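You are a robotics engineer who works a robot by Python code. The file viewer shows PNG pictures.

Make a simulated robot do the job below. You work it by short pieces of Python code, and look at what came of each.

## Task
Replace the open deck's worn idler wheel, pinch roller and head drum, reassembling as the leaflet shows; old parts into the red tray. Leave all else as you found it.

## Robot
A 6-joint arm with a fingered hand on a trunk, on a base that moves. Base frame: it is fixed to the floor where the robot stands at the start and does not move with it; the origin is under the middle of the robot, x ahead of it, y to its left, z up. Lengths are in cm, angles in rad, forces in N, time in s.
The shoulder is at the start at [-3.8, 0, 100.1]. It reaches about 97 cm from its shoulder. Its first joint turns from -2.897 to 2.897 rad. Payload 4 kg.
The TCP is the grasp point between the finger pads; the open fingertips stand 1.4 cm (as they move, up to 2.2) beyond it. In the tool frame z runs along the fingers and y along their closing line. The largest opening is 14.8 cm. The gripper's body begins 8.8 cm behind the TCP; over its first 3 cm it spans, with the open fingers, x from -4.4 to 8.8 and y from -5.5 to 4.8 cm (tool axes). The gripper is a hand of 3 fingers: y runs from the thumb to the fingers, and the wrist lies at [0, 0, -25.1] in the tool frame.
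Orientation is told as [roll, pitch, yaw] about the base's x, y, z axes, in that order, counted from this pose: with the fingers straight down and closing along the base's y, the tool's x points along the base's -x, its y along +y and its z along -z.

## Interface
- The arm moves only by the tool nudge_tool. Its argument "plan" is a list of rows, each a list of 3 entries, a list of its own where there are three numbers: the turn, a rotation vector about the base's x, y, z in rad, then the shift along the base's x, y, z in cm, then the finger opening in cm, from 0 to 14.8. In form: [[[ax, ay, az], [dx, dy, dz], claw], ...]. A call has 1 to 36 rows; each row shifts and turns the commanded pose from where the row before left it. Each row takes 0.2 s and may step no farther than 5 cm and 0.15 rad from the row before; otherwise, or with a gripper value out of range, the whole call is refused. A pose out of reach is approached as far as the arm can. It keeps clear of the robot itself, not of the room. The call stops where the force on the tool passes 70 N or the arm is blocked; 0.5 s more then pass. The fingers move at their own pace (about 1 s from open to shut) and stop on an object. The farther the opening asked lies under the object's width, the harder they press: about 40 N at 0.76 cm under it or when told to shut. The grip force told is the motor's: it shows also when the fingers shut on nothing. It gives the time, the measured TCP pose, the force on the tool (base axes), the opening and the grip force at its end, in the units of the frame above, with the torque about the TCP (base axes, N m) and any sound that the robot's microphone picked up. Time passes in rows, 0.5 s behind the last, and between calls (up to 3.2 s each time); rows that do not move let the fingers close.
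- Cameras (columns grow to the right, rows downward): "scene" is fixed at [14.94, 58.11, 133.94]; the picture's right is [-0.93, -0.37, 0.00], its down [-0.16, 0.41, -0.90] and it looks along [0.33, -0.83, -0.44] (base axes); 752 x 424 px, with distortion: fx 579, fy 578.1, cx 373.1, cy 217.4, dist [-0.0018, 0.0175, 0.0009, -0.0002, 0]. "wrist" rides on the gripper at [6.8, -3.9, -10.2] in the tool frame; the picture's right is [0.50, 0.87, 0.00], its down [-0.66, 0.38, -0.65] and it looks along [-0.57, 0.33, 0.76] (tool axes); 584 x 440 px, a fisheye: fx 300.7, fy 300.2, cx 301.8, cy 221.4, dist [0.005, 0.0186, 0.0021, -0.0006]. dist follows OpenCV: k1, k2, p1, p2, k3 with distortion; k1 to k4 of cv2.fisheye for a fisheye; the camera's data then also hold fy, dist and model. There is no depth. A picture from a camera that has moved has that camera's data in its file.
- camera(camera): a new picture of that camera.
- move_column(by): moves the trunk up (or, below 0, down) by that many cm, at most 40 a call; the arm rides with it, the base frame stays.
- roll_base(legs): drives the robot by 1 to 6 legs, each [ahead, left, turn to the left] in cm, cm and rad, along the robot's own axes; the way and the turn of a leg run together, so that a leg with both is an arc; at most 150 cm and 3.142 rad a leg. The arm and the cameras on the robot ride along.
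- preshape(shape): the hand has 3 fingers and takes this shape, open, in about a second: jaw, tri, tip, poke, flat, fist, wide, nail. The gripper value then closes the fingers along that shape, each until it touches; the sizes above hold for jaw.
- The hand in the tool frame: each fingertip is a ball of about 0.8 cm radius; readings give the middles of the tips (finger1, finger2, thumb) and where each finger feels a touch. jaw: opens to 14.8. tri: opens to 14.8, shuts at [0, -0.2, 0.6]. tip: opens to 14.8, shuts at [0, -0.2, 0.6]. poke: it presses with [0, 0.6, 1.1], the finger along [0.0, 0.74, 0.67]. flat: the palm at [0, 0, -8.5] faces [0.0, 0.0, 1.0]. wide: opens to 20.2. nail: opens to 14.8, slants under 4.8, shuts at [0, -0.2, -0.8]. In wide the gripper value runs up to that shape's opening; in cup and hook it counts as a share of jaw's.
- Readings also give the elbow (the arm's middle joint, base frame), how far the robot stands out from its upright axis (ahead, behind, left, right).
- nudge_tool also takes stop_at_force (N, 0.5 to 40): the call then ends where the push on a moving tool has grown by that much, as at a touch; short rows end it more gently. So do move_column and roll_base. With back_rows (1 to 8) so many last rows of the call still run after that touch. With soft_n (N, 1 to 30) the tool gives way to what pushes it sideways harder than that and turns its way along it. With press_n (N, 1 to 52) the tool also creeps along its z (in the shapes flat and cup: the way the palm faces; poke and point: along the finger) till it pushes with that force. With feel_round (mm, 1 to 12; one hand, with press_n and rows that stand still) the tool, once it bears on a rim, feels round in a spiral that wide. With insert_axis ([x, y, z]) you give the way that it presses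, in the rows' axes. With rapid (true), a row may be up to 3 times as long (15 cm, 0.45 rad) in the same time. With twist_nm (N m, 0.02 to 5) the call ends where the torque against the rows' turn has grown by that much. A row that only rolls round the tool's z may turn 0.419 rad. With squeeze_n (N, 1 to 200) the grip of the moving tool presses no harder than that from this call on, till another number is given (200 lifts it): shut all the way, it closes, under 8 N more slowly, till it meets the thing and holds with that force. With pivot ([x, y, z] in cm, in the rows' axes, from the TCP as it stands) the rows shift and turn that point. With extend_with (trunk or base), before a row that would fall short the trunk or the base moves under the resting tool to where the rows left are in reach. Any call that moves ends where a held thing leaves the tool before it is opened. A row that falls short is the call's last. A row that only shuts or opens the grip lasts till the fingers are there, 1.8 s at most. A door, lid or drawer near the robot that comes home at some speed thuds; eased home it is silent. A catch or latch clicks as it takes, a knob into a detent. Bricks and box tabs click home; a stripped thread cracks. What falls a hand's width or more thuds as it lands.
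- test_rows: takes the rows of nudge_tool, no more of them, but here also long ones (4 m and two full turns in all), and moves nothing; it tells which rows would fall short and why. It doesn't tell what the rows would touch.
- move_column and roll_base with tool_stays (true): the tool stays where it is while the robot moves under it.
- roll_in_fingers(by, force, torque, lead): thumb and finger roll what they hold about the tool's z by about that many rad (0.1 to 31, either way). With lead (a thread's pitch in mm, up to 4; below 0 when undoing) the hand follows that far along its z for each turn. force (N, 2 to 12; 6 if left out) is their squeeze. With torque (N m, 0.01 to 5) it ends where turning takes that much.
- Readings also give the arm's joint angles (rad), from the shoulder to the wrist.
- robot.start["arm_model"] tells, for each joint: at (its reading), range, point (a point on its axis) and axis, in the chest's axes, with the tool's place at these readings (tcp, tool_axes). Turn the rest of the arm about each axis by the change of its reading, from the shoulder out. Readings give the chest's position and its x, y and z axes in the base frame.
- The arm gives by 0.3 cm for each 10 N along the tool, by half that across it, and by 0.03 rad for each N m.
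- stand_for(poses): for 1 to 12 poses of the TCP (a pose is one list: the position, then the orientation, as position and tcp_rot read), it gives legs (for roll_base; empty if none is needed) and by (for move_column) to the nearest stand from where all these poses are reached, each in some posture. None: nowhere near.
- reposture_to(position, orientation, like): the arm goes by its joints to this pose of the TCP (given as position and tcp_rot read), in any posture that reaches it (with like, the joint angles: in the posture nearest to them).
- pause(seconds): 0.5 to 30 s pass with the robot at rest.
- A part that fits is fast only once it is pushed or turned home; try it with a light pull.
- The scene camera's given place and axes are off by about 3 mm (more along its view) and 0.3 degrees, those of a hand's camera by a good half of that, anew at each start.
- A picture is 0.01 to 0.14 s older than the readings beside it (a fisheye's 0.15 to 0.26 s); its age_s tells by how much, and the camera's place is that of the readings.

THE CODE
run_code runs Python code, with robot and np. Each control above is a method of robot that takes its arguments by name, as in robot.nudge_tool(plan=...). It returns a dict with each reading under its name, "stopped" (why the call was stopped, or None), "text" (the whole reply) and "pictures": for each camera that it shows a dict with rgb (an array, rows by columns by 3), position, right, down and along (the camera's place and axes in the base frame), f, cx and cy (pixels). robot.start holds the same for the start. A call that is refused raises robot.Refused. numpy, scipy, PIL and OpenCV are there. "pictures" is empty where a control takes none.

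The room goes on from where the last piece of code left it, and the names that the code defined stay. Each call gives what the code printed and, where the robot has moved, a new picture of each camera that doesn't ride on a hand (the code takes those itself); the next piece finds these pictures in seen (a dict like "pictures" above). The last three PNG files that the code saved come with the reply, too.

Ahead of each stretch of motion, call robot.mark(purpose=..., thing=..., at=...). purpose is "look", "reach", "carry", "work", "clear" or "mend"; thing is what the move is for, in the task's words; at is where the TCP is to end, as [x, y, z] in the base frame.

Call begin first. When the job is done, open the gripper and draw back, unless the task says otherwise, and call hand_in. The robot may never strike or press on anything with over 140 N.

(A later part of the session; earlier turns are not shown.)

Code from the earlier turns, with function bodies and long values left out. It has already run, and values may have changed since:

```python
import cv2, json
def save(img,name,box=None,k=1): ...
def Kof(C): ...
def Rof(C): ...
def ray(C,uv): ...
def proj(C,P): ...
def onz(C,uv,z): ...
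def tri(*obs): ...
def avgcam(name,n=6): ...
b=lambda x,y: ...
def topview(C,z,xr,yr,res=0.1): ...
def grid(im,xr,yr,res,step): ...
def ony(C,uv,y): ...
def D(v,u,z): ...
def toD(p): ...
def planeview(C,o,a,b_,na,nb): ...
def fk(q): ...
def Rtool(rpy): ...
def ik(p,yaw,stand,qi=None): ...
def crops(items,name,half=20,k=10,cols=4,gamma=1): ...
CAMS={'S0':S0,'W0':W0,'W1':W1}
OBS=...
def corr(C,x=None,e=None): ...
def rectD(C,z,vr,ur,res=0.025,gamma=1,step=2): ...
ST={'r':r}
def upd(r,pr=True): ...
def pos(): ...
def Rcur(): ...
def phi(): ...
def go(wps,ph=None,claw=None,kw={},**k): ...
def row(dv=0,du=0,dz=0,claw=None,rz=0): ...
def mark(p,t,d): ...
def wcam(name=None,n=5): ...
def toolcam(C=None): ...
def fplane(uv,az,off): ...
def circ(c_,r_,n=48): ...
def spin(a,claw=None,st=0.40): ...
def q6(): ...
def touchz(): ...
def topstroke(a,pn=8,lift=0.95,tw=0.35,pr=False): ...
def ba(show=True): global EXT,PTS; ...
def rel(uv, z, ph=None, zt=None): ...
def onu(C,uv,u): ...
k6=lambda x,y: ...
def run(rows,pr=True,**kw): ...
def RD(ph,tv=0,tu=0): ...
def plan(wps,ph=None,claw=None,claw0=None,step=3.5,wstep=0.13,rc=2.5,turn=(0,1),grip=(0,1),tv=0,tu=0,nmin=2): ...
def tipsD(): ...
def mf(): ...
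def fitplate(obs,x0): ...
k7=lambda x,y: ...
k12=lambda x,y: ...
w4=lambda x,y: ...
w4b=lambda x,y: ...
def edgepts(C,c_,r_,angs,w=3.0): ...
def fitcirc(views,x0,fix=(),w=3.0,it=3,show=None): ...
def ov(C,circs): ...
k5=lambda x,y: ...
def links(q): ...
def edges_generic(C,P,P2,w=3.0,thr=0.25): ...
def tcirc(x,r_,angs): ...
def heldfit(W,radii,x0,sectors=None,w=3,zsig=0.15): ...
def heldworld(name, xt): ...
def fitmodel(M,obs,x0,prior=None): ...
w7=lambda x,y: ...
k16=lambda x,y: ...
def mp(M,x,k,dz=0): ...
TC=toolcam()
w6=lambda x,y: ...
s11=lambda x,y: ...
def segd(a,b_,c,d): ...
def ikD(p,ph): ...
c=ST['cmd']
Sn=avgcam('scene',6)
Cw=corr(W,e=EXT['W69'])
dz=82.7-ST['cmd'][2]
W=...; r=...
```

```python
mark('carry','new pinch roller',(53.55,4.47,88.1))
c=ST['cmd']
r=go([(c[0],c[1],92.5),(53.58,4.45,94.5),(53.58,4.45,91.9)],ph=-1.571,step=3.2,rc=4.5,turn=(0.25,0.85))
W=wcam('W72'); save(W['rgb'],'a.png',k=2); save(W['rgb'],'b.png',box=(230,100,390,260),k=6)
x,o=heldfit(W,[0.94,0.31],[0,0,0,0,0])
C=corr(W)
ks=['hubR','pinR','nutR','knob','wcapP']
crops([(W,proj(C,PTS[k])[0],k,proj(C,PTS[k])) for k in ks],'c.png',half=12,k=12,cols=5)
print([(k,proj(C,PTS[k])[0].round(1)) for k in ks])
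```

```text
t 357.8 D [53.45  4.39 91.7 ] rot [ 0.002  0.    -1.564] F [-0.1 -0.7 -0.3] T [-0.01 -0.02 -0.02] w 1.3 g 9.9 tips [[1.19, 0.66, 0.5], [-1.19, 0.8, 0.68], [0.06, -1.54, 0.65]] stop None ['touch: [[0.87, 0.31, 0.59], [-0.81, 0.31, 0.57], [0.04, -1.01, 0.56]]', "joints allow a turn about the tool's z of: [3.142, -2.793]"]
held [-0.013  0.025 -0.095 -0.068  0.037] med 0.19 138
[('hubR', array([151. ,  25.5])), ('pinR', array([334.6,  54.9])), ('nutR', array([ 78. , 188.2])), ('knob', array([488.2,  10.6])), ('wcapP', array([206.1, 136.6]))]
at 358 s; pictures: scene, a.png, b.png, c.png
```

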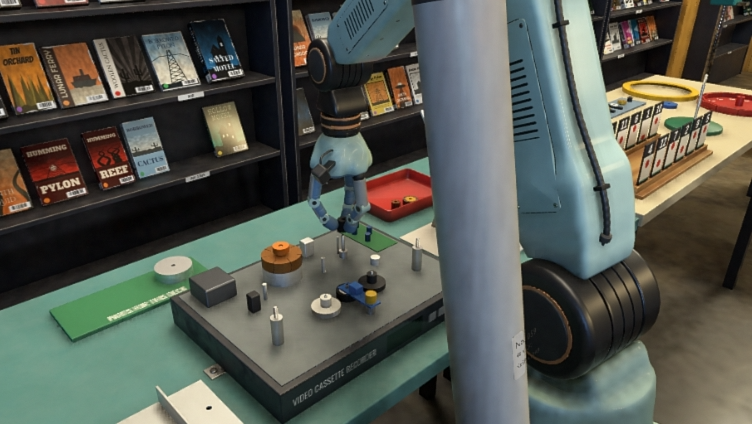

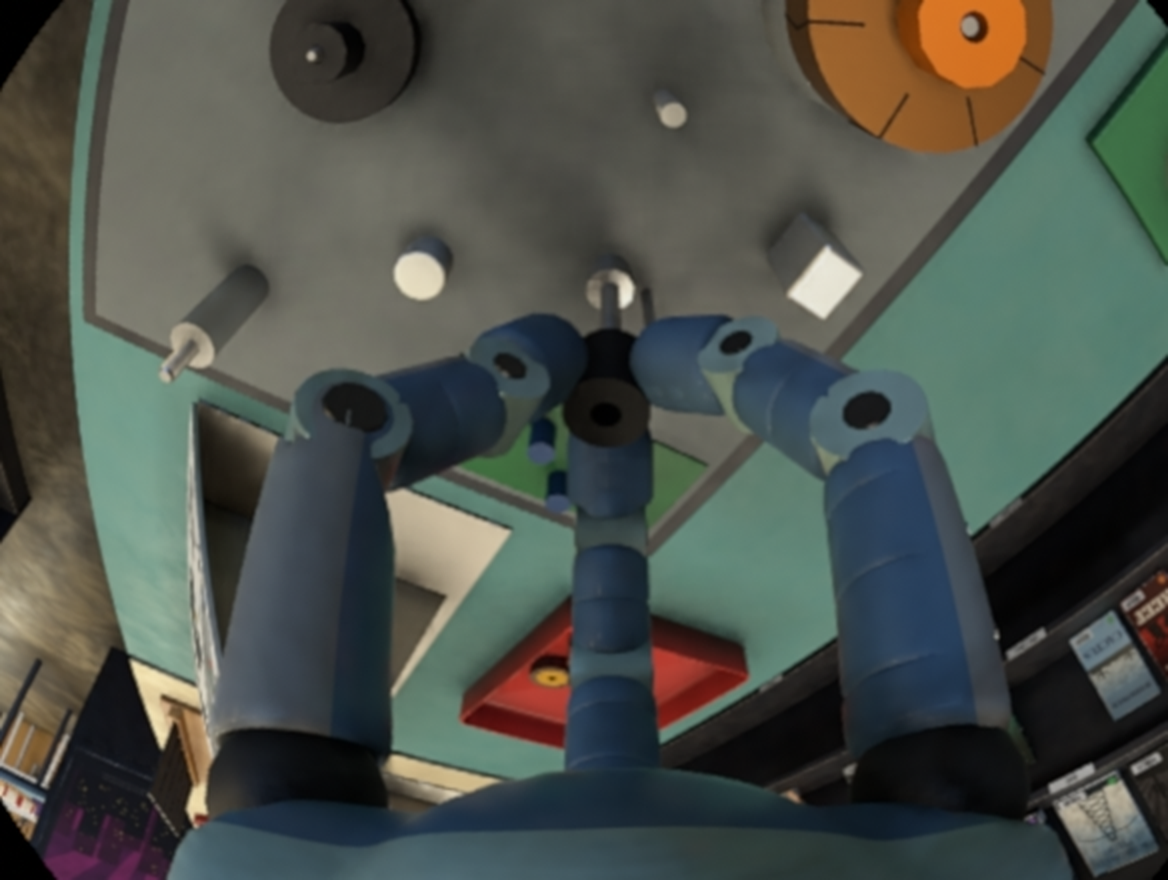

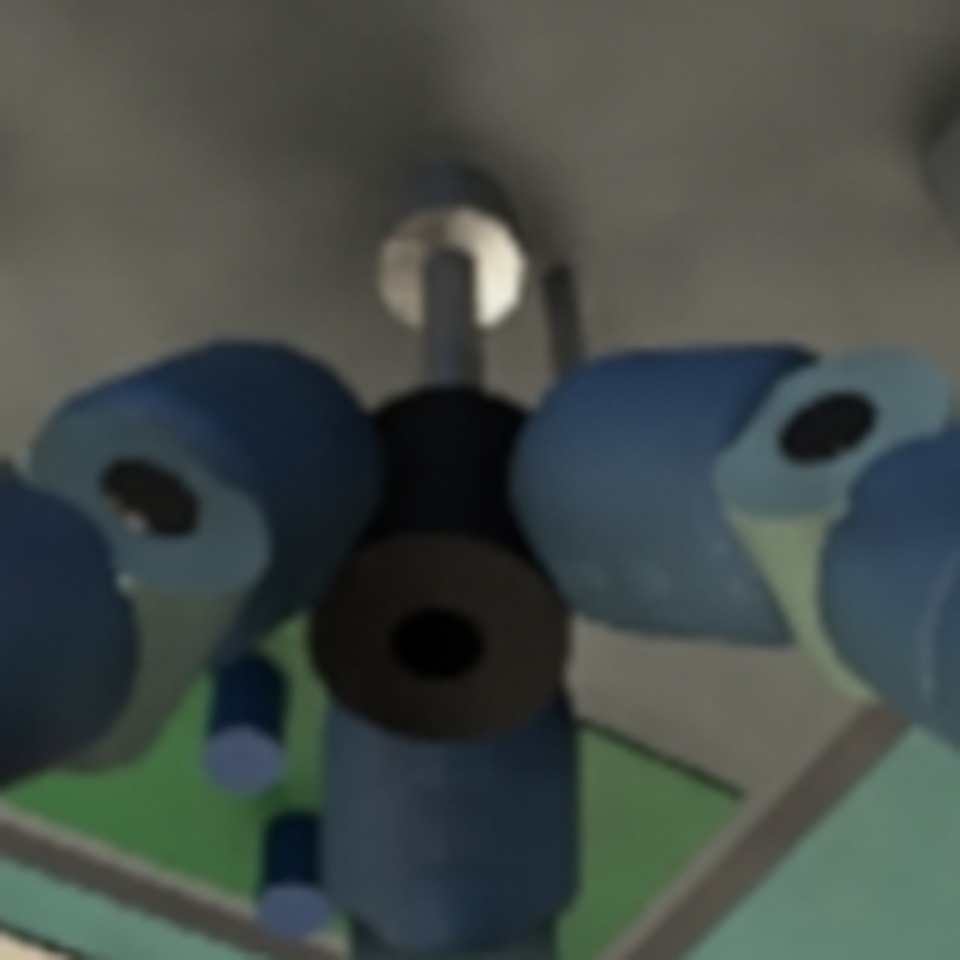

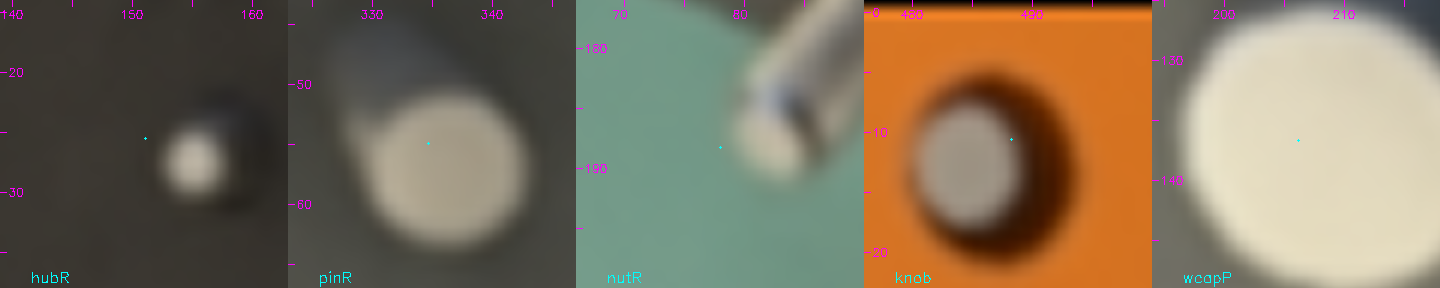

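```python
OBS['W72']={'hubR':(155.1,27.7),'pinR':(336.2,57.3),'nutR':(82.4,188.2),'knob':(486.7,13.0),'wcapP':(209.5,137.2)}
ba()
Cw=corr(W,e=EXT['W72'])
top=heldworld('W72',x[:3]); print('top',top,'tcp',heldworld('W72',[0,0,0]),ST['cmd'])
print('boss',fitcirc([(Cw,(20,220))],[53.55,4.47,86.25,0.72],fix=(2,)))
Ct=dict(TC); Ct['rgb']=W['rgb']
for h in (1.8,1.9,2.0):
    p=onz(TC,w6(452,386),x[2]+h); print(h,p, p+0.94*np.array([-0.868,0.497,0]))
rp=toD(PTS['rpost'])
axr=np.array([D(rp[0],rp[1],z) for z in np.arange(85,92.5,0.25)])
o2=np.vstack([proj(Cw,axr),o,ov(Cw,[(top[0],top[1],top[2]-1.9,0.94)])])
Sn=avgcam('scene',8); Cs=corr(Sn)
o1=np.vstack([proj(Cs,axr),ov(Cs,[(top[0],top[1],top[2]-1.9,0.94),(top[0],top[1],top[2],0.94)])])
crops([(Cw,(304,180),'w',o2),(Cs,(342,235),'s',o1)],'a.png',half=48,k=8,cols=2,gamma=0.6)
```

```text
S0 0.23 nidler; W0 0.24 ndrum; W1 0.25 wcap; W2 0.57 wcap; W3 0.01 nutL; W5 0.05 nutL; W8 0.04 nutR; W9 0.05 nutR; W10 0.07 nutR; W12 0.08 wcap; W23 0.3 hubL; S3 0.46 ycap; W28 0.38 blk; S4 0.07 ycapP; W24 0.48 hubL; W27 0.07 ycapP; W35 0.54 boss; W36 0.38 ipin; S6 0.23 boss; W40 0.07 nidler; W43 0.31 pinR; W48 0.49 boss; W50 0.08 hubL; W52 0.52 wcap; W53 0.36 knob; W59 0.3 pinR; W64 0.41 knob; S11 0.34 rpost; W63 0.07 pinR; W69 0.04 ndrum; W72 0.28 pinR; 
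 {'s': array([-0.019, -0.102,  0.534,  0.002,  0.003,  0.008]), 'w': array([-0.048, -0.036, -0.038,  0.001,  0.002, -0.   ])}
blk [42.15 11.99 88.19]; boss [39.11 11.94 86.56]; capst [54.89  4.51 88.28]; holeL [43.54 16.43 89.23]; holeR [43.55  7.46 89.25]; hubL [43.55 16.45 87.8 ]; hubR [43.59  7.47 87.86]; ipin [44.08 11.96 87.41]; knob [55.35 15.47 90.59]; ndrum [74.32 24.73 82.59]; nidler [75.61 32.75 81.96]; nroll [70.26 21.33 82.85]; nutL [42.53 25.42 90.64]; nutR [42.61 -1.54 90.63]; pinR [52.04  9.99 87.66]; ppin [39.1  11.93 87.77]; rpost [53.55  4.47 89.12]; wcap [53.58  4.46 89.5 ]; wcapP [48.3   2.26 86.29]; ycap [39.07 12.04 88.32]; ycapP [38.75 20.36 86.28]; 
top [53.391  4.55  92.325] tcp [53.365  4.562 92.23 ] [53.549  4.435 91.85 ]
circle [53.53  4.53 86.25  0.69] med res 0.11 34
boss [53.531  4.532 86.25   0.691]
1.8 [ 0.951 -0.403  1.705] [0.135 0.064 1.705]
1.9 [ 0.902 -0.373  1.805] [0.086 0.094 1.805]
2.0 [ 0.853 -0.344  1.905] [0.037 0.124 1.905]
at 358 s; pictures: a.png
```

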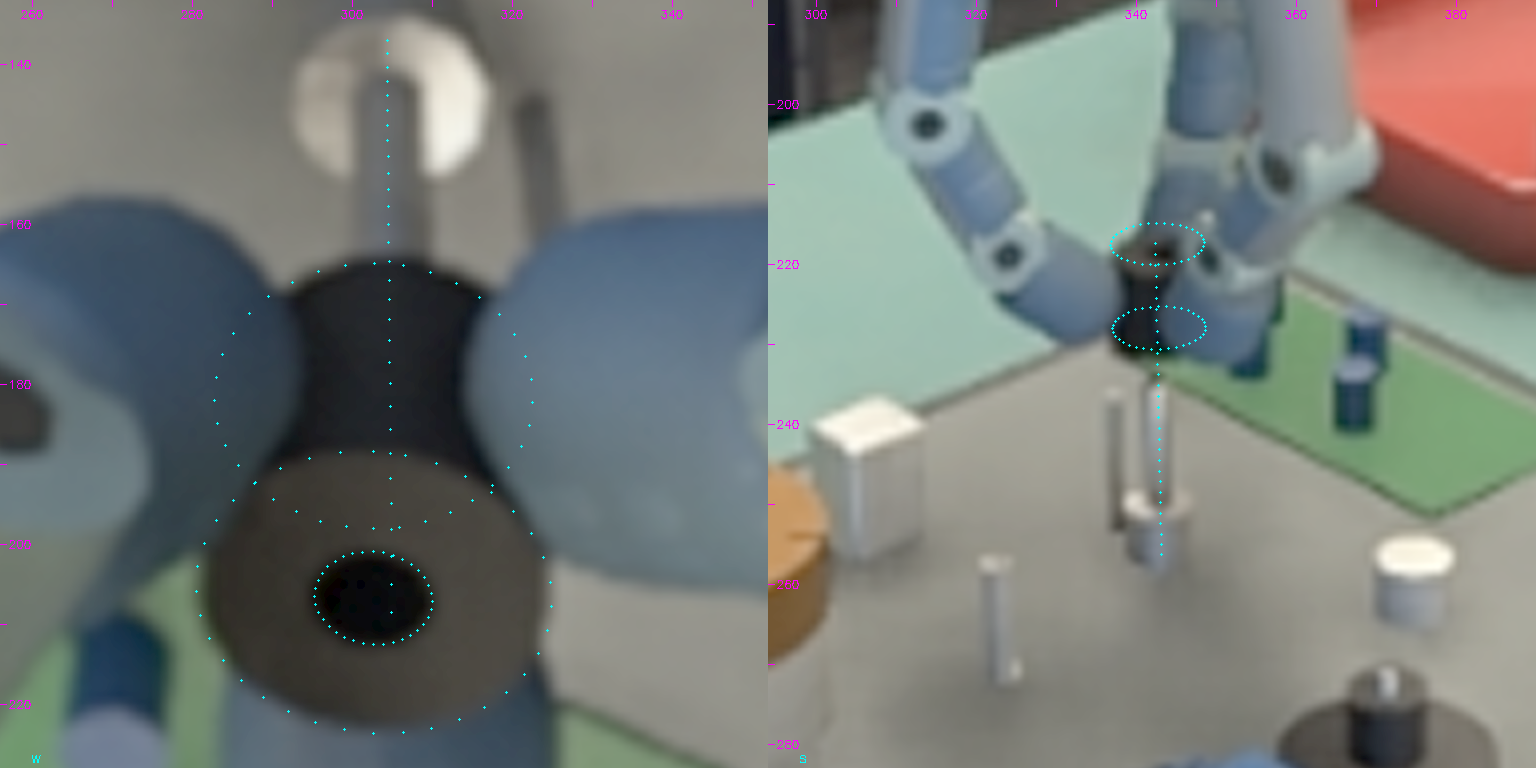

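```python
def autoobs(name,ks,ref,half=7,sr=7):
    # find features by matching a warped patch of a reference view (flat, horizontal patch)
    C=corr(CAMS[name],e=EXT.get(name)); Cr=corr(CAMS[ref],e=EXT.get(ref)); out={}
    for k in ks:
        P=PTS[k]; p=proj(C,P)[0]
        if not(half+sr<p[0]<584-half-sr and 2<p[1]<440-half-sr): continue
        up=4; g=np.arange(-half,half+.01,1/up); X,Y=np.meshgrid(p[0]+g,p[1]+g)
        Pr=onz(Cr,OBS[ref][k],P[2]) if k in OBS[ref] else P
        cs=[onz(C,(p[0]+a,p[1]+b_),P[2])-P+Pr for a,b_ in((0,0),(1,0),(0,1))]; q=proj(Cr,cs)
        mx=q[0,0]+(X-p[0])*(q[1,0]-q[0,0])+(Y-p[1])*(q[2,0]-q[0,0]); my=q[0,1]+(X-p[0])*(q[1,1]-q[0,1])+(Y-p[1])*(q[2,1]-q[0,1])
        T=cv2.remap(Cr['rgb'],mx.astype('f'),my.astype('f'),cv2.INTER_CUBIC,borderMode=cv2.BORDER_REPLICATE)
        g2=np.arange(-half-sr,half+sr+.01,1/up); X2,Y2=np.meshgrid(p[0]+g2,p[1]+g2)
        I=cv2.remap(C['rgb'],X2.astype('f'),Y2.astype('f'),cv2.INTER_CUBIC,borderMode=cv2.BORDER_REPLICATE)
        m=cv2.matchTemplate(I,T,cv2.TM_CCOEFF_NORMED); j=np.unravel_index(m.argmax(),m.shape)
        uv=(p[0]-sr+j[1]/up,p[1]-sr+j[0]/up); print(name,k,np.round(uv,1),round(float(m.max()),2),end='; ')
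        if m.max()>0.8: out[k]=uv
    print(); return out
OBS['W67']=autoobs('W67',['hubR','pinR','nutR','knob'],'W72')
OBS['W67'].update(autoobs('W67',['wcapP'],'W72',half=16))
OBS['W66']=autoobs('W66',['hubR','pinR','nutR','knob'],'W64'); OBS['W66'].update(autoobs('W66',['wcapP'],'W64',half=20))
OBS['W66']['rpost']=(230+443/6-.417,120+604/6-.417); OBS['W66']['capst']=(230+605/6-.417,120+595/6-.417)
ba(False)
for k in ['W64','W66','W67','W72']: print(k,heldworld(k,[0,0,0]).round(2),toD(CAMS[k]['r']['position']).round(2),EXT[k].round(3))
print(toD(PTS['rpost']))
```

```text
W67 hubR [150.3  28.9] 0.99; W67 pinR [334.5  56.7] 0.98; W67 nutR [ 79.2 191.6] 0.96; W67 knob [487.9   9.5] 0.99; 
W67 wcapP [206.9 138.9] 0.99; 
W66 hubR [108.3  39.6] 0.94; W66 pinR [344.8  72. ] 0.96; W66 nutR [ 41.8 237.6] 0.85; W66 knob [552.3  20.7] 0.96; 
W66 wcapP [186.5 170.6] 0.94; 
W64 [53.51  4.58 90.97] [53.61  4.6  90.77] [-0.022  0.02  -0.027 -0.002 -0.001  0.007]
W66 [53.47  4.49 88.28] [53.68  4.45 88.09] [-0.073  0.057  0.013  0.001 -0.002  0.   ]
W67 [53.45  4.52 92.01] [53.46  4.37 92.18] [ 0.045  0.032 -0.331  0.002  0.001 -0.001]
W72 [53.36  4.56 92.27] [53.45  4.39 91.7 ] [-0.057  0.08   0.217  0.002  0.002 -0.003]
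[53.542  4.461 89.193]
at 358 s; pictures: none, as the robot has not moved
```

```python
r=run([row(0.13,-0.07,-0.5),row(dz=-0.35),row(dz=-0.25),row(dz=-0.25),row(dz=-0.3),row(dz=-0.5),row(dz=-0.5),row(dz=-0.5),row(dz=-0.4),row(dz=-0.3),row(dz=-0.25),row(dz=-0.25)],stop_at_force=3)
print(tipsD(),ST['cmd'])
W=wcam('W73'); save(W['rgb'],'b.png',box=(230,120,390,280),k=6)
Sn=avgcam('scene',8); Cs=corr(Sn)
crops([(Cs,(342,240),'s',proj(Cs,axr))],'a.png',half=24,k=16,cols=1,gamma=0.6)
```

```text
t 360.8 D [53.72  4.34 88.03] rot [ 0.002 -0.001 -1.564] F [-0.1 -0.5  1.9] T [-0.01 -0.   -0.01] w 1.3 g 11.3 tips [[1.19, 0.66, 0.5], [-1.19, 0.8, 0.68], [0.06, -1.54, 0.65]] stop stopped in row 12: the force on the tool changed by as much as was asked; the commanded pose now lies on the row's line, as far along as the tool got ['touch: [[0.91, 0.31, 0.44], [-0.81, 0.26, 0.68], [0.04, -0.91, 0.64]]', "joints allow a turn about the tool's z of: [3.142, -2.793]", "stopped in row 12: the force on the tool changed by as much as was asked; the commanded pose now lies on the row's line, as far along as the tool got"]
[[54.37  5.53 87.53]
 [54.53  3.15 87.35]
 [52.18  4.39 87.38]] [53.679  4.365 88.03 ]
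at 361 s; pictures: scene, b.png, a.png
```

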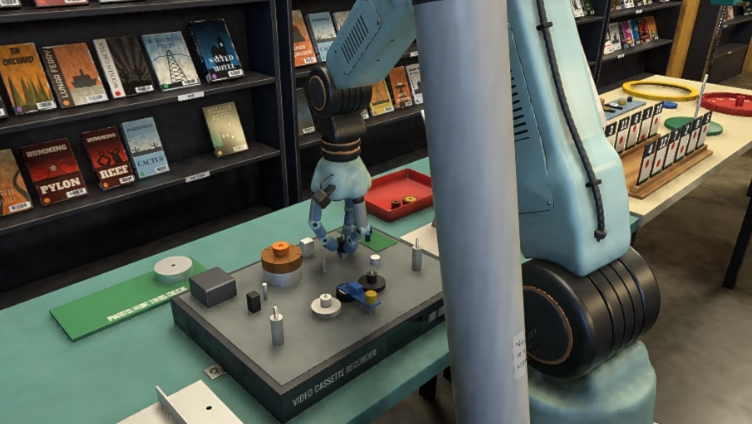

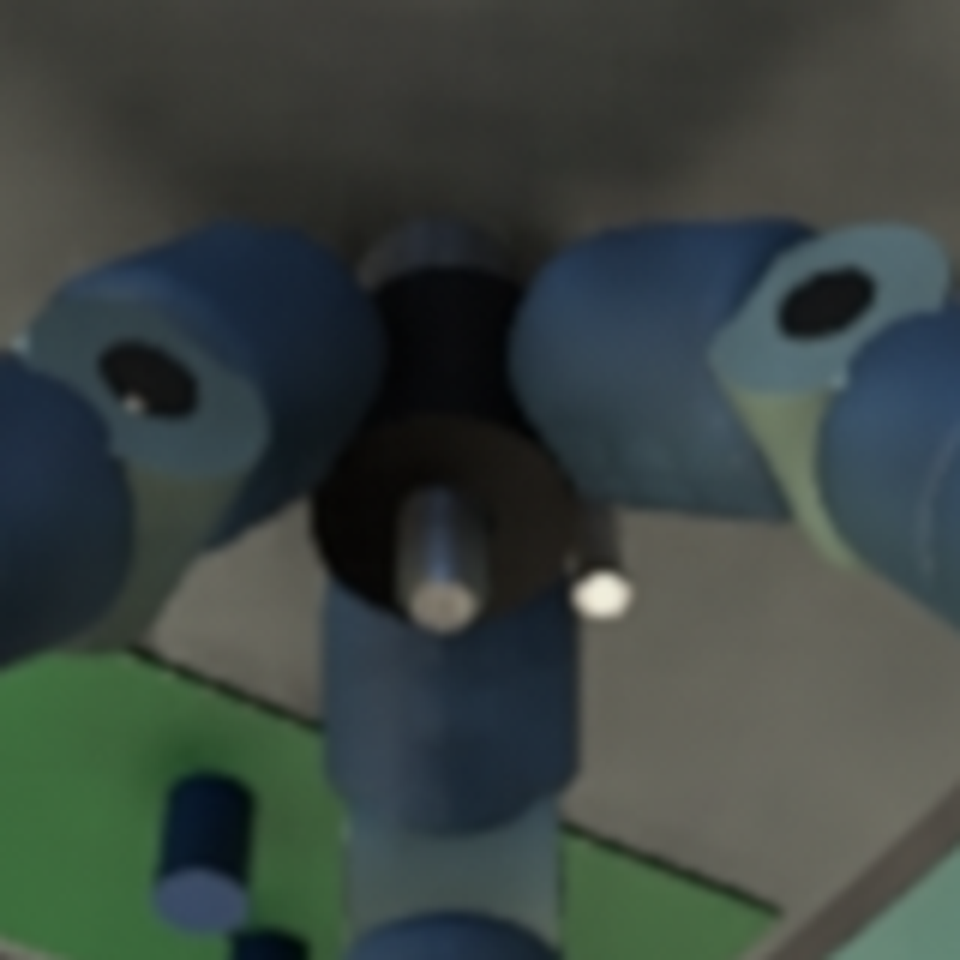

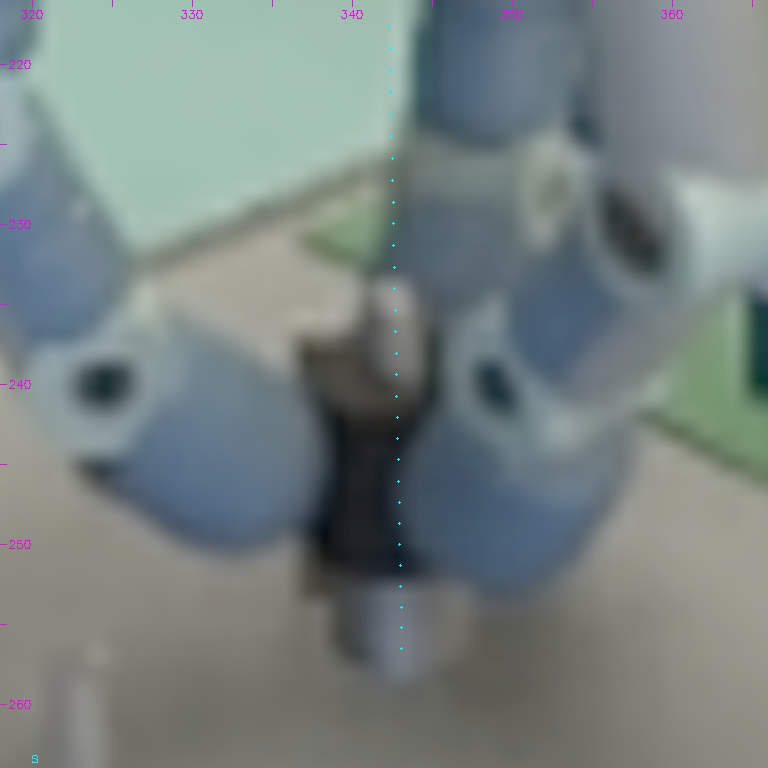

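```python
mark('clear','new pinch roller',(53.6,4.4,91))
r=run([row(claw=2.7)])
mark('reach','white cap',(48.3,2.26,86.45))
c=ST['cmd']
r=go([(c[0],c[1],91.8),(48.35,2.22,91.8),(48.35,2.22,88.4)],ph=-1.571,claw=2.4,step=2.2,rc=1.7,grip=(0.4,0.8))
W=wcam('W74'); save(W['rgb'],'b.png',box=(230,100,390,260),k=6)
OBS['W74']=autoobs('W74',['hubR','pinR'],'W63'); OBS['W74'].update(autoobs('W74',['wcapP'],'W64',half=18))
ba(False); print(toD(PTS['wcapP']),heldworld('W74',[0,0,0]),ST['cmd'])
```

```text
t 361.7 D [53.72  4.34 87.99] rot [ 0.    -0.001 -1.564] F [-0.4 -0.6  0. ] T [0.   0.01 0.05] w 2.82 g 0.0 tips [[1.86, 0.97, 0.63], [-1.91, 1.12, 0.57], [0.01, -2.17, 0.59]] stop None ['mean force: [0.01, 0.18, 0.8]', "joints allow a turn about the tool's z of: [3.142, -2.793]"]
t 363.7 D [48.33  2.16 88.44] rot [-0.001 -0.004 -1.572] F [-0.6  0.2 -0.4] T [ 0.02 -0.02  0.02] w 2.45 g 0.0 tips [[1.73, 0.94, 0.66], [-1.76, 0.97, 0.52], [0.05, -1.96, 0.59]] stop None ["joints allow a turn about the tool's z of: [3.142, -2.618]"]
W74 hubR [259.7  36.4] 0.98; W74 pinR [476.  101.9] 0.99; 
W74 wcapP [304.3 176.9] 0.87; 
[48.286  2.295 86.374] [48.174  2.312 88.684] [48.345  2.205 88.41 ]
at 364 s; pictures: scene, b.png
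```

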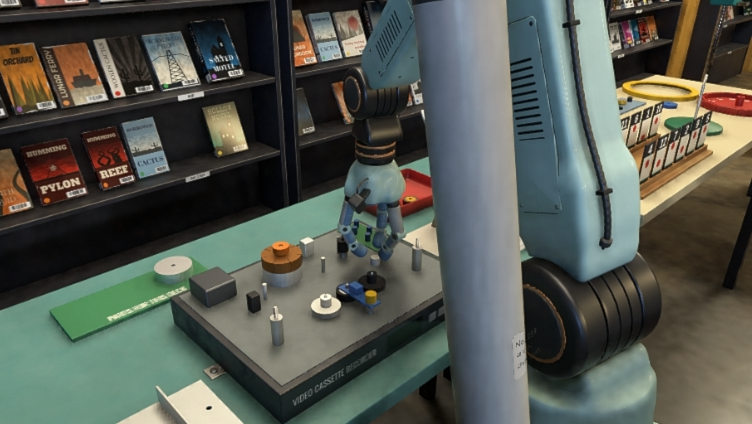

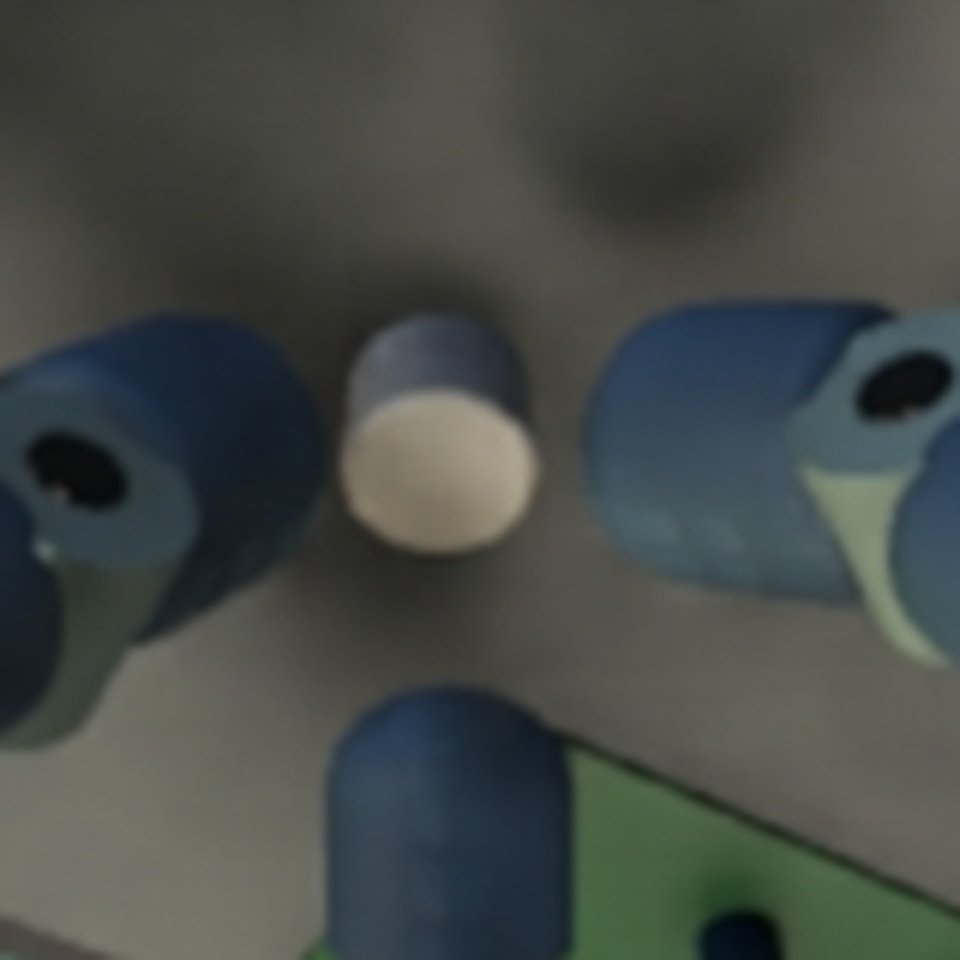

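```python
OBS['W74']['wcapP']=w6(439,471); ba(False); e=toD(PTS['wcapP'])-heldworld('W74',[0,0,0]); print(e)
dz=86.47-ST['cmd'][2]
r=run([row(e[0]*0.8,e[1]*0.8,dz*0.4),row(dz=dz*0.3),row(dz=dz*0.2),row(dz=dz*0.1)],stop_at_force=3)
rows=[row(claw=0)] if not r['stopped'] else [row(dz=0.1),row(claw=0)]
r=run(rows,squeeze_n=16); print(tipsD(),touchz())
W=wcam('W75'); save(W['rgb'],'a.png',box=(230,120,390,280),k=6)
if r['grip_width']>0.8 and r.get('touch'):
    mark('carry','white cap',(53.6,4.4,89.6))
    c=ST['cmd']
    r=go([(c[0],c[1],91.9),(53.66,4.38,92),(53.66,4.38,91.1)],ph=-1.571,step=2.2,rc=2)
    W=wcam('W76'); save(W['rgb'],'b.png',box=(230,100,390,260),k=6)
```

```text
[ 0.078 -0.068 -2.29 ]
t 365.1 D [48.53  2.16 86.49] rot [ 0.    -0.004 -1.572] F [0.2 0.8 1.2] T [ 0.02 -0.05 -0.02] w 2.48 g 0.1 tips [[1.72, 0.82, 0.64], [-1.76, 0.97, 0.52], [0.05, -1.96, 0.59]] stop None ['touch: [[1.62, 0.94, 1.52], [-1.63, 0.96, 1.47], -]', "joints allow a turn about the tool's z of: [3.316, -2.618]"]
t 365.9 D [48.52  2.16 86.53] rot [ 0.    -0.004 -1.572] F [0.5 0.4 4.9] T [ 0.01 -0.02 -0.01] w 1.22 g 5.7 tips [[1.33, 0.72, 0.63], [-1.4, 0.82, 0.62], [-0.07, -1.55, 0.65]] stop None ['mean force: [0.09, -0.34, 2.58]', 'touch: [[1.01, 0.48, 1.25], [-1.01, 0.54, 1.28], [-0.09, -1.06, 0.83]]', "joints allow a turn about the tool's z of: [3.316, -2.618]"]
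[[49.24  3.48 85.89]
 [49.34  0.75 85.92]
 [46.97  2.09 85.88]] [85.28 85.25 85.7 ]
t 367.6 D [53.63  4.49 91.02] rot [ 0.001  0.004 -1.573] F [ 0.  -0.1  0.3] T [ 0.01 -0.   -0.02] w 1.37 g 16.2 tips [[1.1, 0.47, 0.41], [-1.11, 0.74, 0.51], [-0.01, -1.23, 0.58]] stop None ['touch: [[0.62, 0.37, 0.45], [-0.71, 0.56, 0.41], [-0.1, -0.71, 0.39]]', "joints allow a turn about the tool's z of: [3.142, -2.793]"]
at 368 s; pictures: scene, a.png, b.png
```

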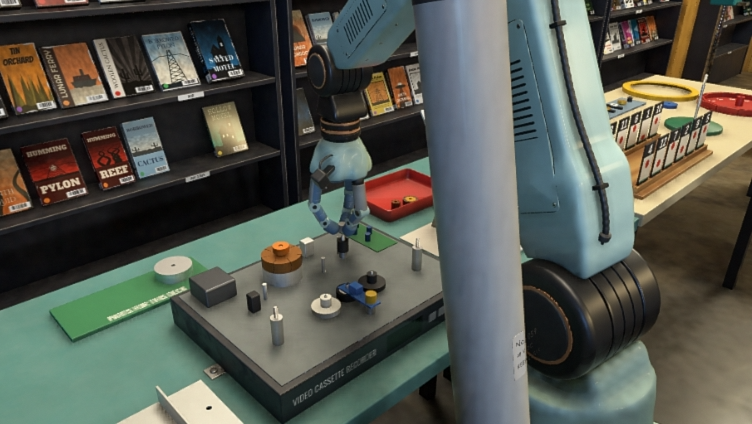

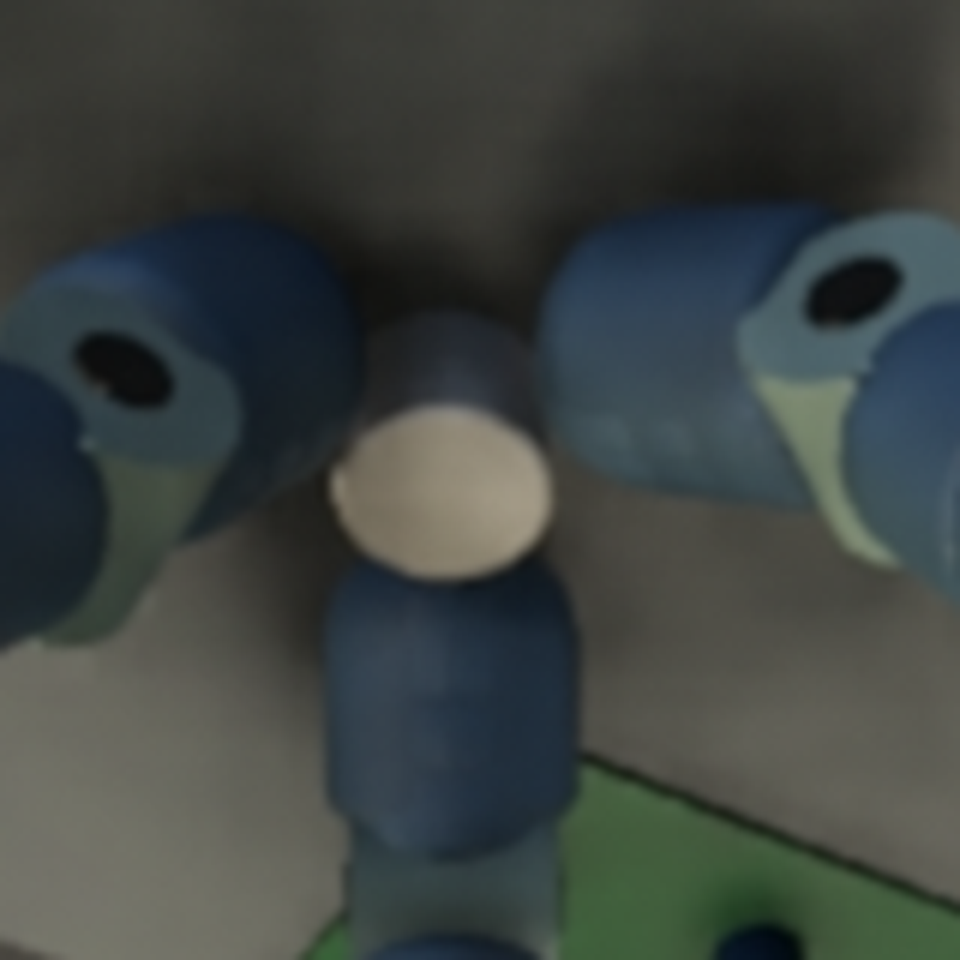

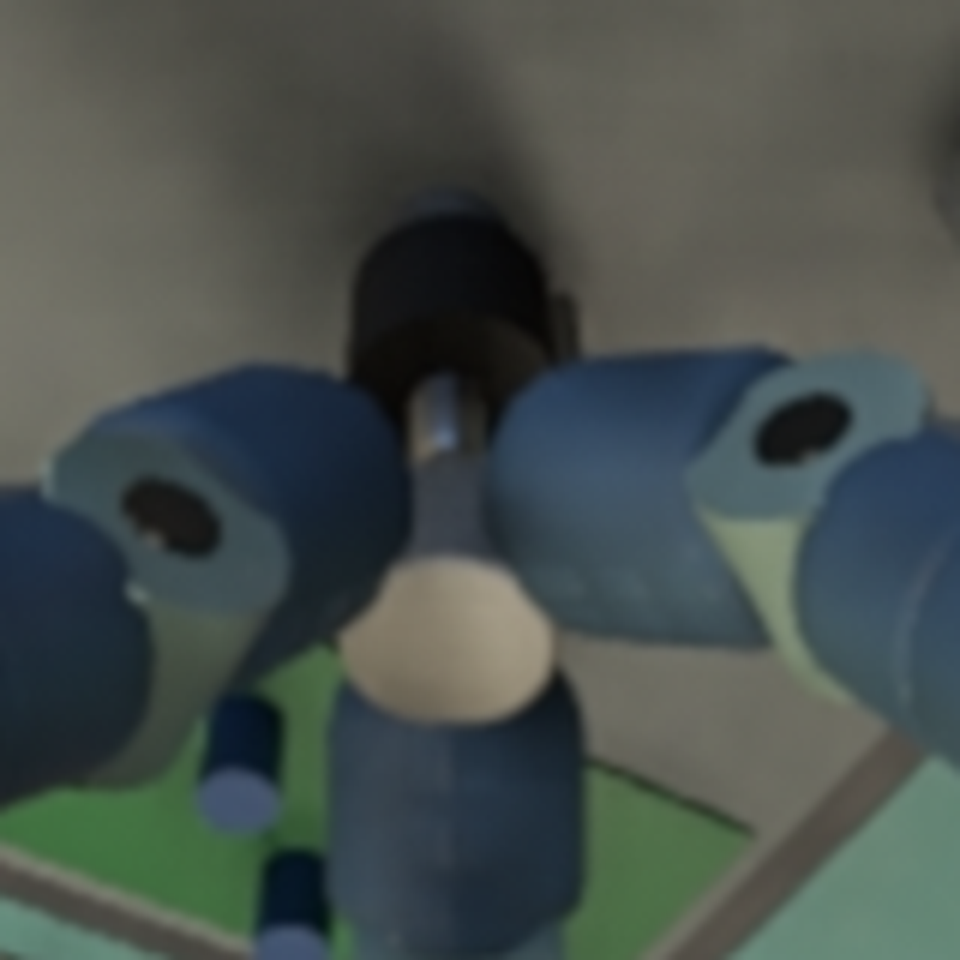

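```python
OBS['W76']=autoobs('W76',['hubR','pinR','nutR','knob'],'W64')
ba(False)
x,o=heldfit(W,[0.77],[-0.05,0.08,0.03,0,0],sectors=[[(60,240),(315,345)]])
print('top',heldworld('W76',x[:3]),'tcp',heldworld('W76',[0,0,0]),ST['cmd'],toD(PTS['rpost']))
tc=np.mean(ST['r']['fingertips'],0); print(tc, np.mean(ST['r']['touch'],0))
for h in (1.3,1.4,1.5):
    p=onz(TC,w6(447,452),h); print(h,p+0.77*np.array([-0.868,0.497,0]))
for h in (-0.1,0,0.1,0.2): print(h,onz(TC,w6(447,641),h))
Cw=corr(W,e=EXT['W76']); top=heldworld('W76',x[:3])
o2=np.vstack([proj(Cw,axr),o,ov(Cw,[(top[0],top[1],top[2]-1.35,0.77)])])
Sn=avgcam('scene',8); Cs=corr(Sn)
o1=np.vstack([proj(Cs,axr),ov(Cs,[(top[0],top[1],top[2]-1.35,0.77),(top[0],top[1],top[2],0.77)])])
crops([(Cw,(304,185),'w',o2),(Cs,(342,232),'s',o1)],'a.png',half=40,k=9,cols=2,gamma=0.7)
```

```text
W76 hubR [147.9  29.5] 0.99; W76 pinR [335.9  58. ] 0.99; W76 nutR [ 76.1 196.1] 0.95; W76 knob [494.8  12.1] 0.99; 
held [-0.04   0.109 -0.024 -0.044  0.049] med 0.19 71
top [53.511  4.478 91.608] tcp [53.402  4.518 91.584] [53.652  4.408 91.08 ] [53.542  4.452 89.17 ]
[-0.007 -0.007  0.5  ] [-0.063  0.073  0.417]
1.3 [-0.027  0.112  1.3  ]
1.4 [-0.08   0.144  1.4  ]
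1.5 [-0.134  0.176  1.5  ]
-0.1 [ 0.038  0.067 -0.1  ]
0 [-0.029  0.107  0.   ]
0.1 [-0.096  0.146  0.1  ]
0.2 [-0.163  0.186  0.2  ]
at 368 s; pictures: a.png
```

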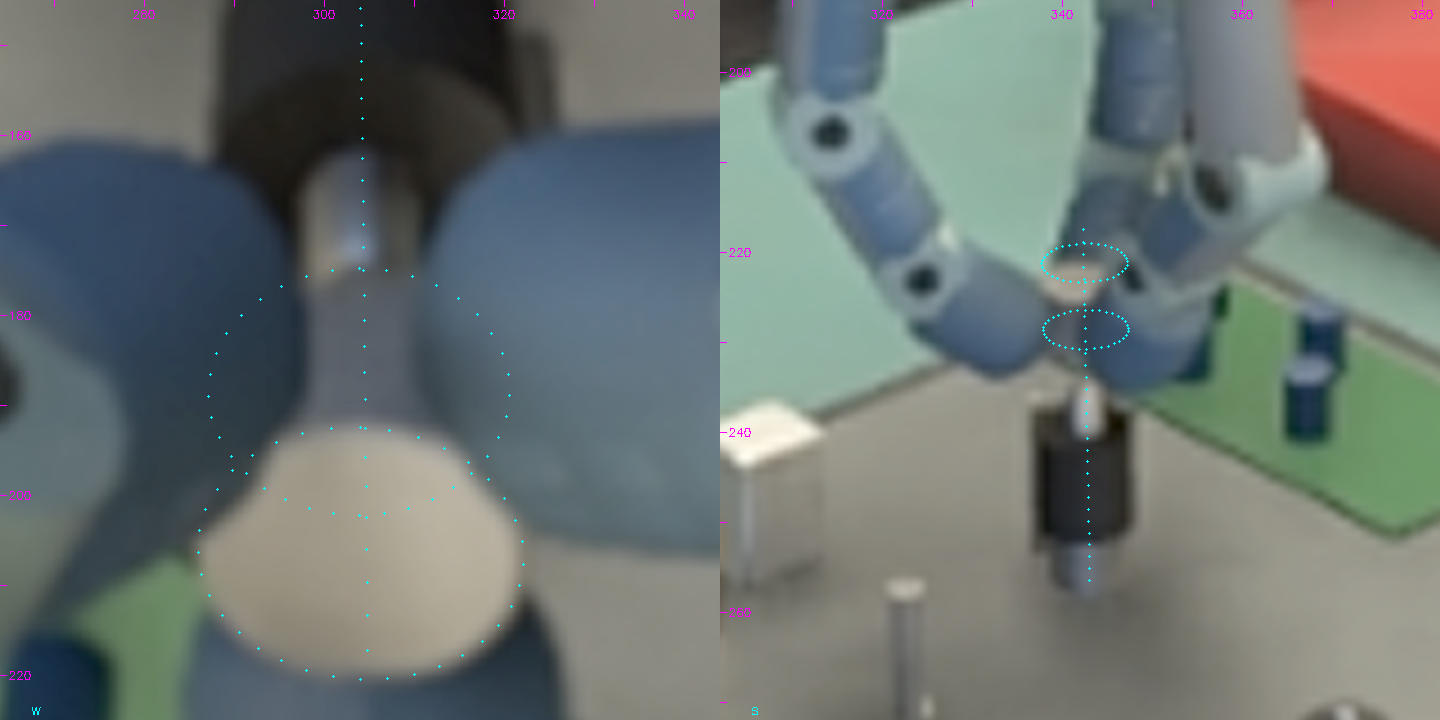

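```python
W=wcam('W77')
OBS['W77']=autoobs('W77',['hubR','pinR','nutR','knob'],'W64')
ba(False)
x,o=heldfit(W,[0.77],[-0.05,0.08,0.03,0,0],sectors=[[(60,240),(315,345)]])
print('top',heldworld('W77',x[:3]),'tcp',heldworld('W77',[0,0,0]),ST['cmd'],toD(PTS['rpost']))
save(W['rgb'],'b.png',box=(230,100,390,260),k=6)
```

```text
W77 hubR [148.   29.4] 0.99; W77 pinR [336.1  58.2] 0.99; W77 nutR [ 76.1 196. ] 0.95; W77 knob [494.9  12.3] 0.99; 
held [-0.035  0.107 -0.03  -0.04   0.047] med 0.19 71
top [53.507  4.481 91.597] tcp [53.4    4.517 91.567] [53.652  4.408 91.08 ] [53.544  4.45  89.15 ]
at 368 s; pictures: b.png
```

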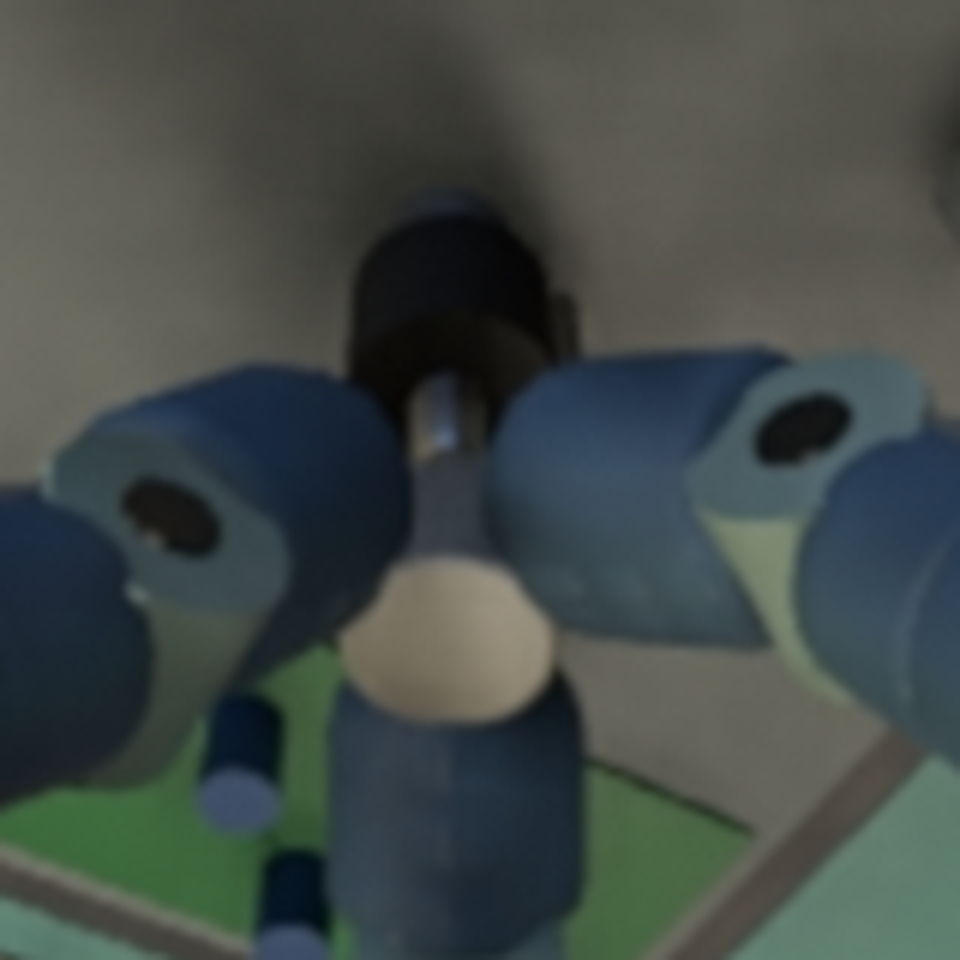

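```python
r=run([row(-0.02,-0.025,-0.3),row(dz=-0.25),row(dz=-0.2),row(dz=-0.2),row(dz=-0.25),row(dz=-0.25),row(dz=-0.2),row(dz=-0.15)],stop_at_force=3)
print(tipsD(),touchz(),ST['cmd'])
W=wcam('W78'); save(W['rgb'],'b.png',box=(230,120,390,280),k=6)
Sn=avgcam('scene',8); Cs=corr(Sn)
o1=np.vstack([proj(Cs,axr),ov(Cs,[(53.56,4.46,89.5,0.77)])])
crops([(CAMS['S10'],(342,238),'orig',o1),(Cs,(342,238),'s',o1)],'a.png',half=20,k=16,cols=2,gamma=0.7)
```

```text
t 369.5 D [53.69  4.56 89.89] rot [ 0.003  0.005 -1.573] F [-1.2  1.  -0.1] T [0.04 0.04 0.02] w 1.38 g 16.1 tips [[0.97, 0.62, 0.41], [-1.21, 0.6, 0.46], [-0.01, -1.23, 0.58]] stop stopped in row 7: the force on the tool changed by as much as was asked; the commanded pose now lies on the row's line, as far along as the tool got ['touch: [[0.47, 0.44, 0.47], [-0.83, 0.34, 0.39], [-0.08, -0.79, 0.38]]', "joints allow a turn about the tool's z of: [3.142, -2.793]", "stopped in row 7: the force on the tool changed by as much as was asked; the commanded pose now lies on the row's line, as far along as the tool got"]
[[54.31  5.53 89.49]
 [54.28  3.35 89.43]
 [52.46  4.56 89.31]] [89.42 89.5  89.51] [53.632  4.383 89.89 ]
at 370 s; pictures: scene, b.png, a.png
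```

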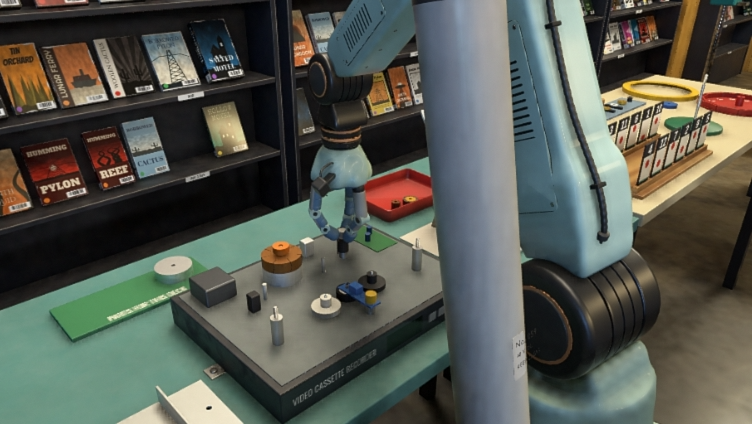

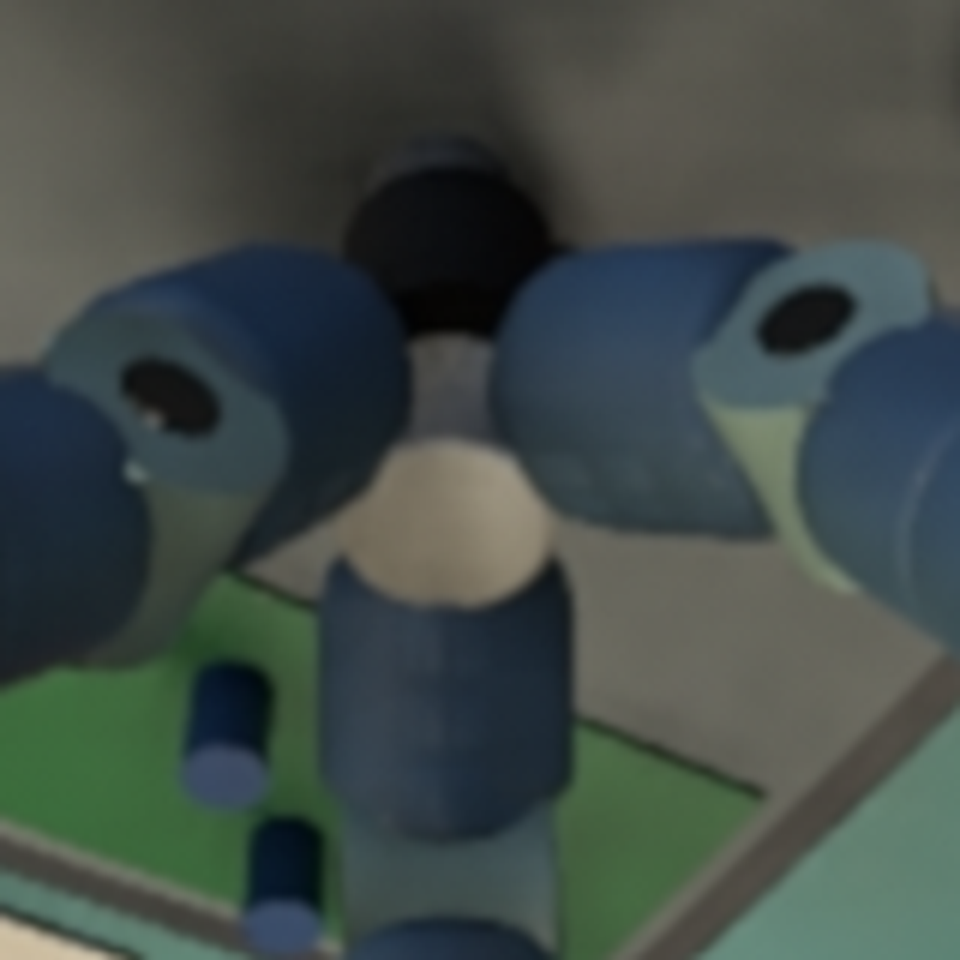

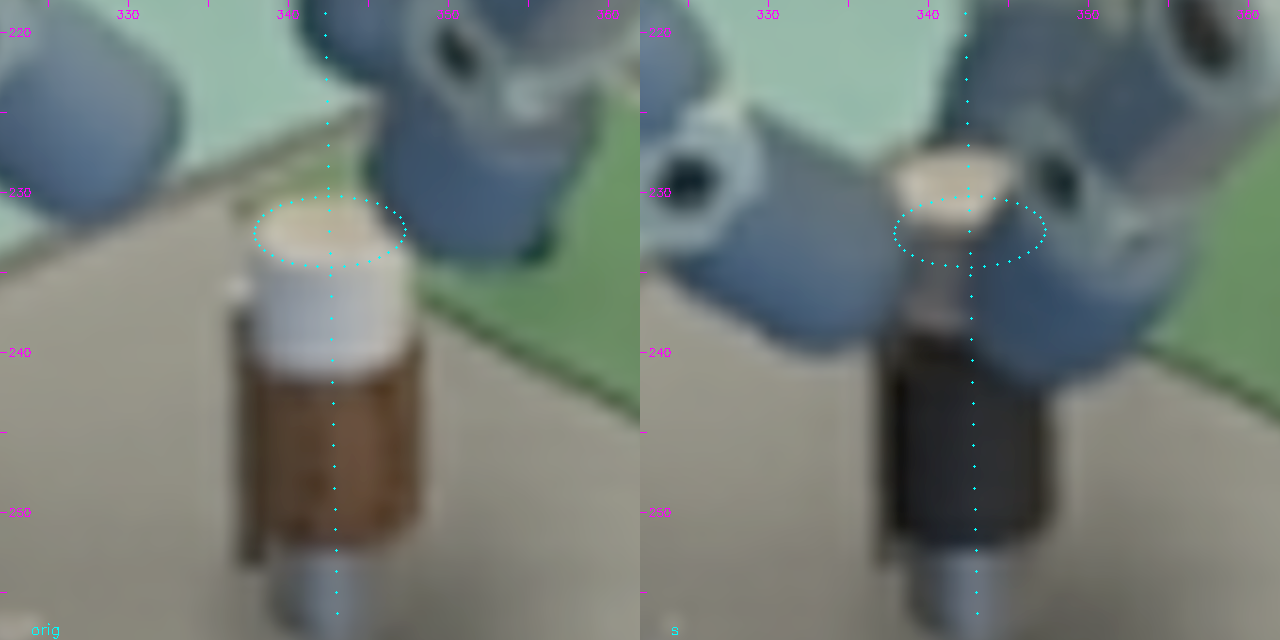

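```python
r=run([row(dz=-0.15) for _ in range(5)],stop_at_force=5)
print(tipsD(),touchz(),ST['cmd'])
Sn=avgcam('scene',8); Cs=corr(Sn)
crops([(CAMS['S10'],(342,238),'orig',o1),(Cs,(342,238),'s',o1)],'a.png',half=20,k=16,cols=2,gamma=0.7)
```

```text
t 371.1 D [53.67  4.36 89.55] rot [ 0.003  0.004 -1.573] F [-1.2  0.2  2.1] T [0.03 0.01 0.01] w 1.38 g 16.2 tips [[0.97, 0.62, 0.41], [-1.21, 0.6, 0.46], [-0.01, -1.23, 0.58]] stop stopped in row 5: the force on the tool changed by as much as was asked; the commanded pose now lies on the row's line, as far along as the tool got ['touch: [[0.49, 0.38, 0.37], [-0.74, 0.38, 0.47], [-0.2, -0.77, 0.38]]', "joints allow a turn about the tool's z of: [3.142, -2.793]", "stopped in row 5: the force on the tool changed by as much as was asked; the commanded pose now lies on the row's line, as far along as the tool got"]
[[54.29  5.33 89.15]
 [54.27  3.15 89.09]
 [52.44  4.35 88.97]] [89.18 89.08 89.17] [53.632  4.383 89.55 ]
at 371 s; pictures: scene, a.png
```

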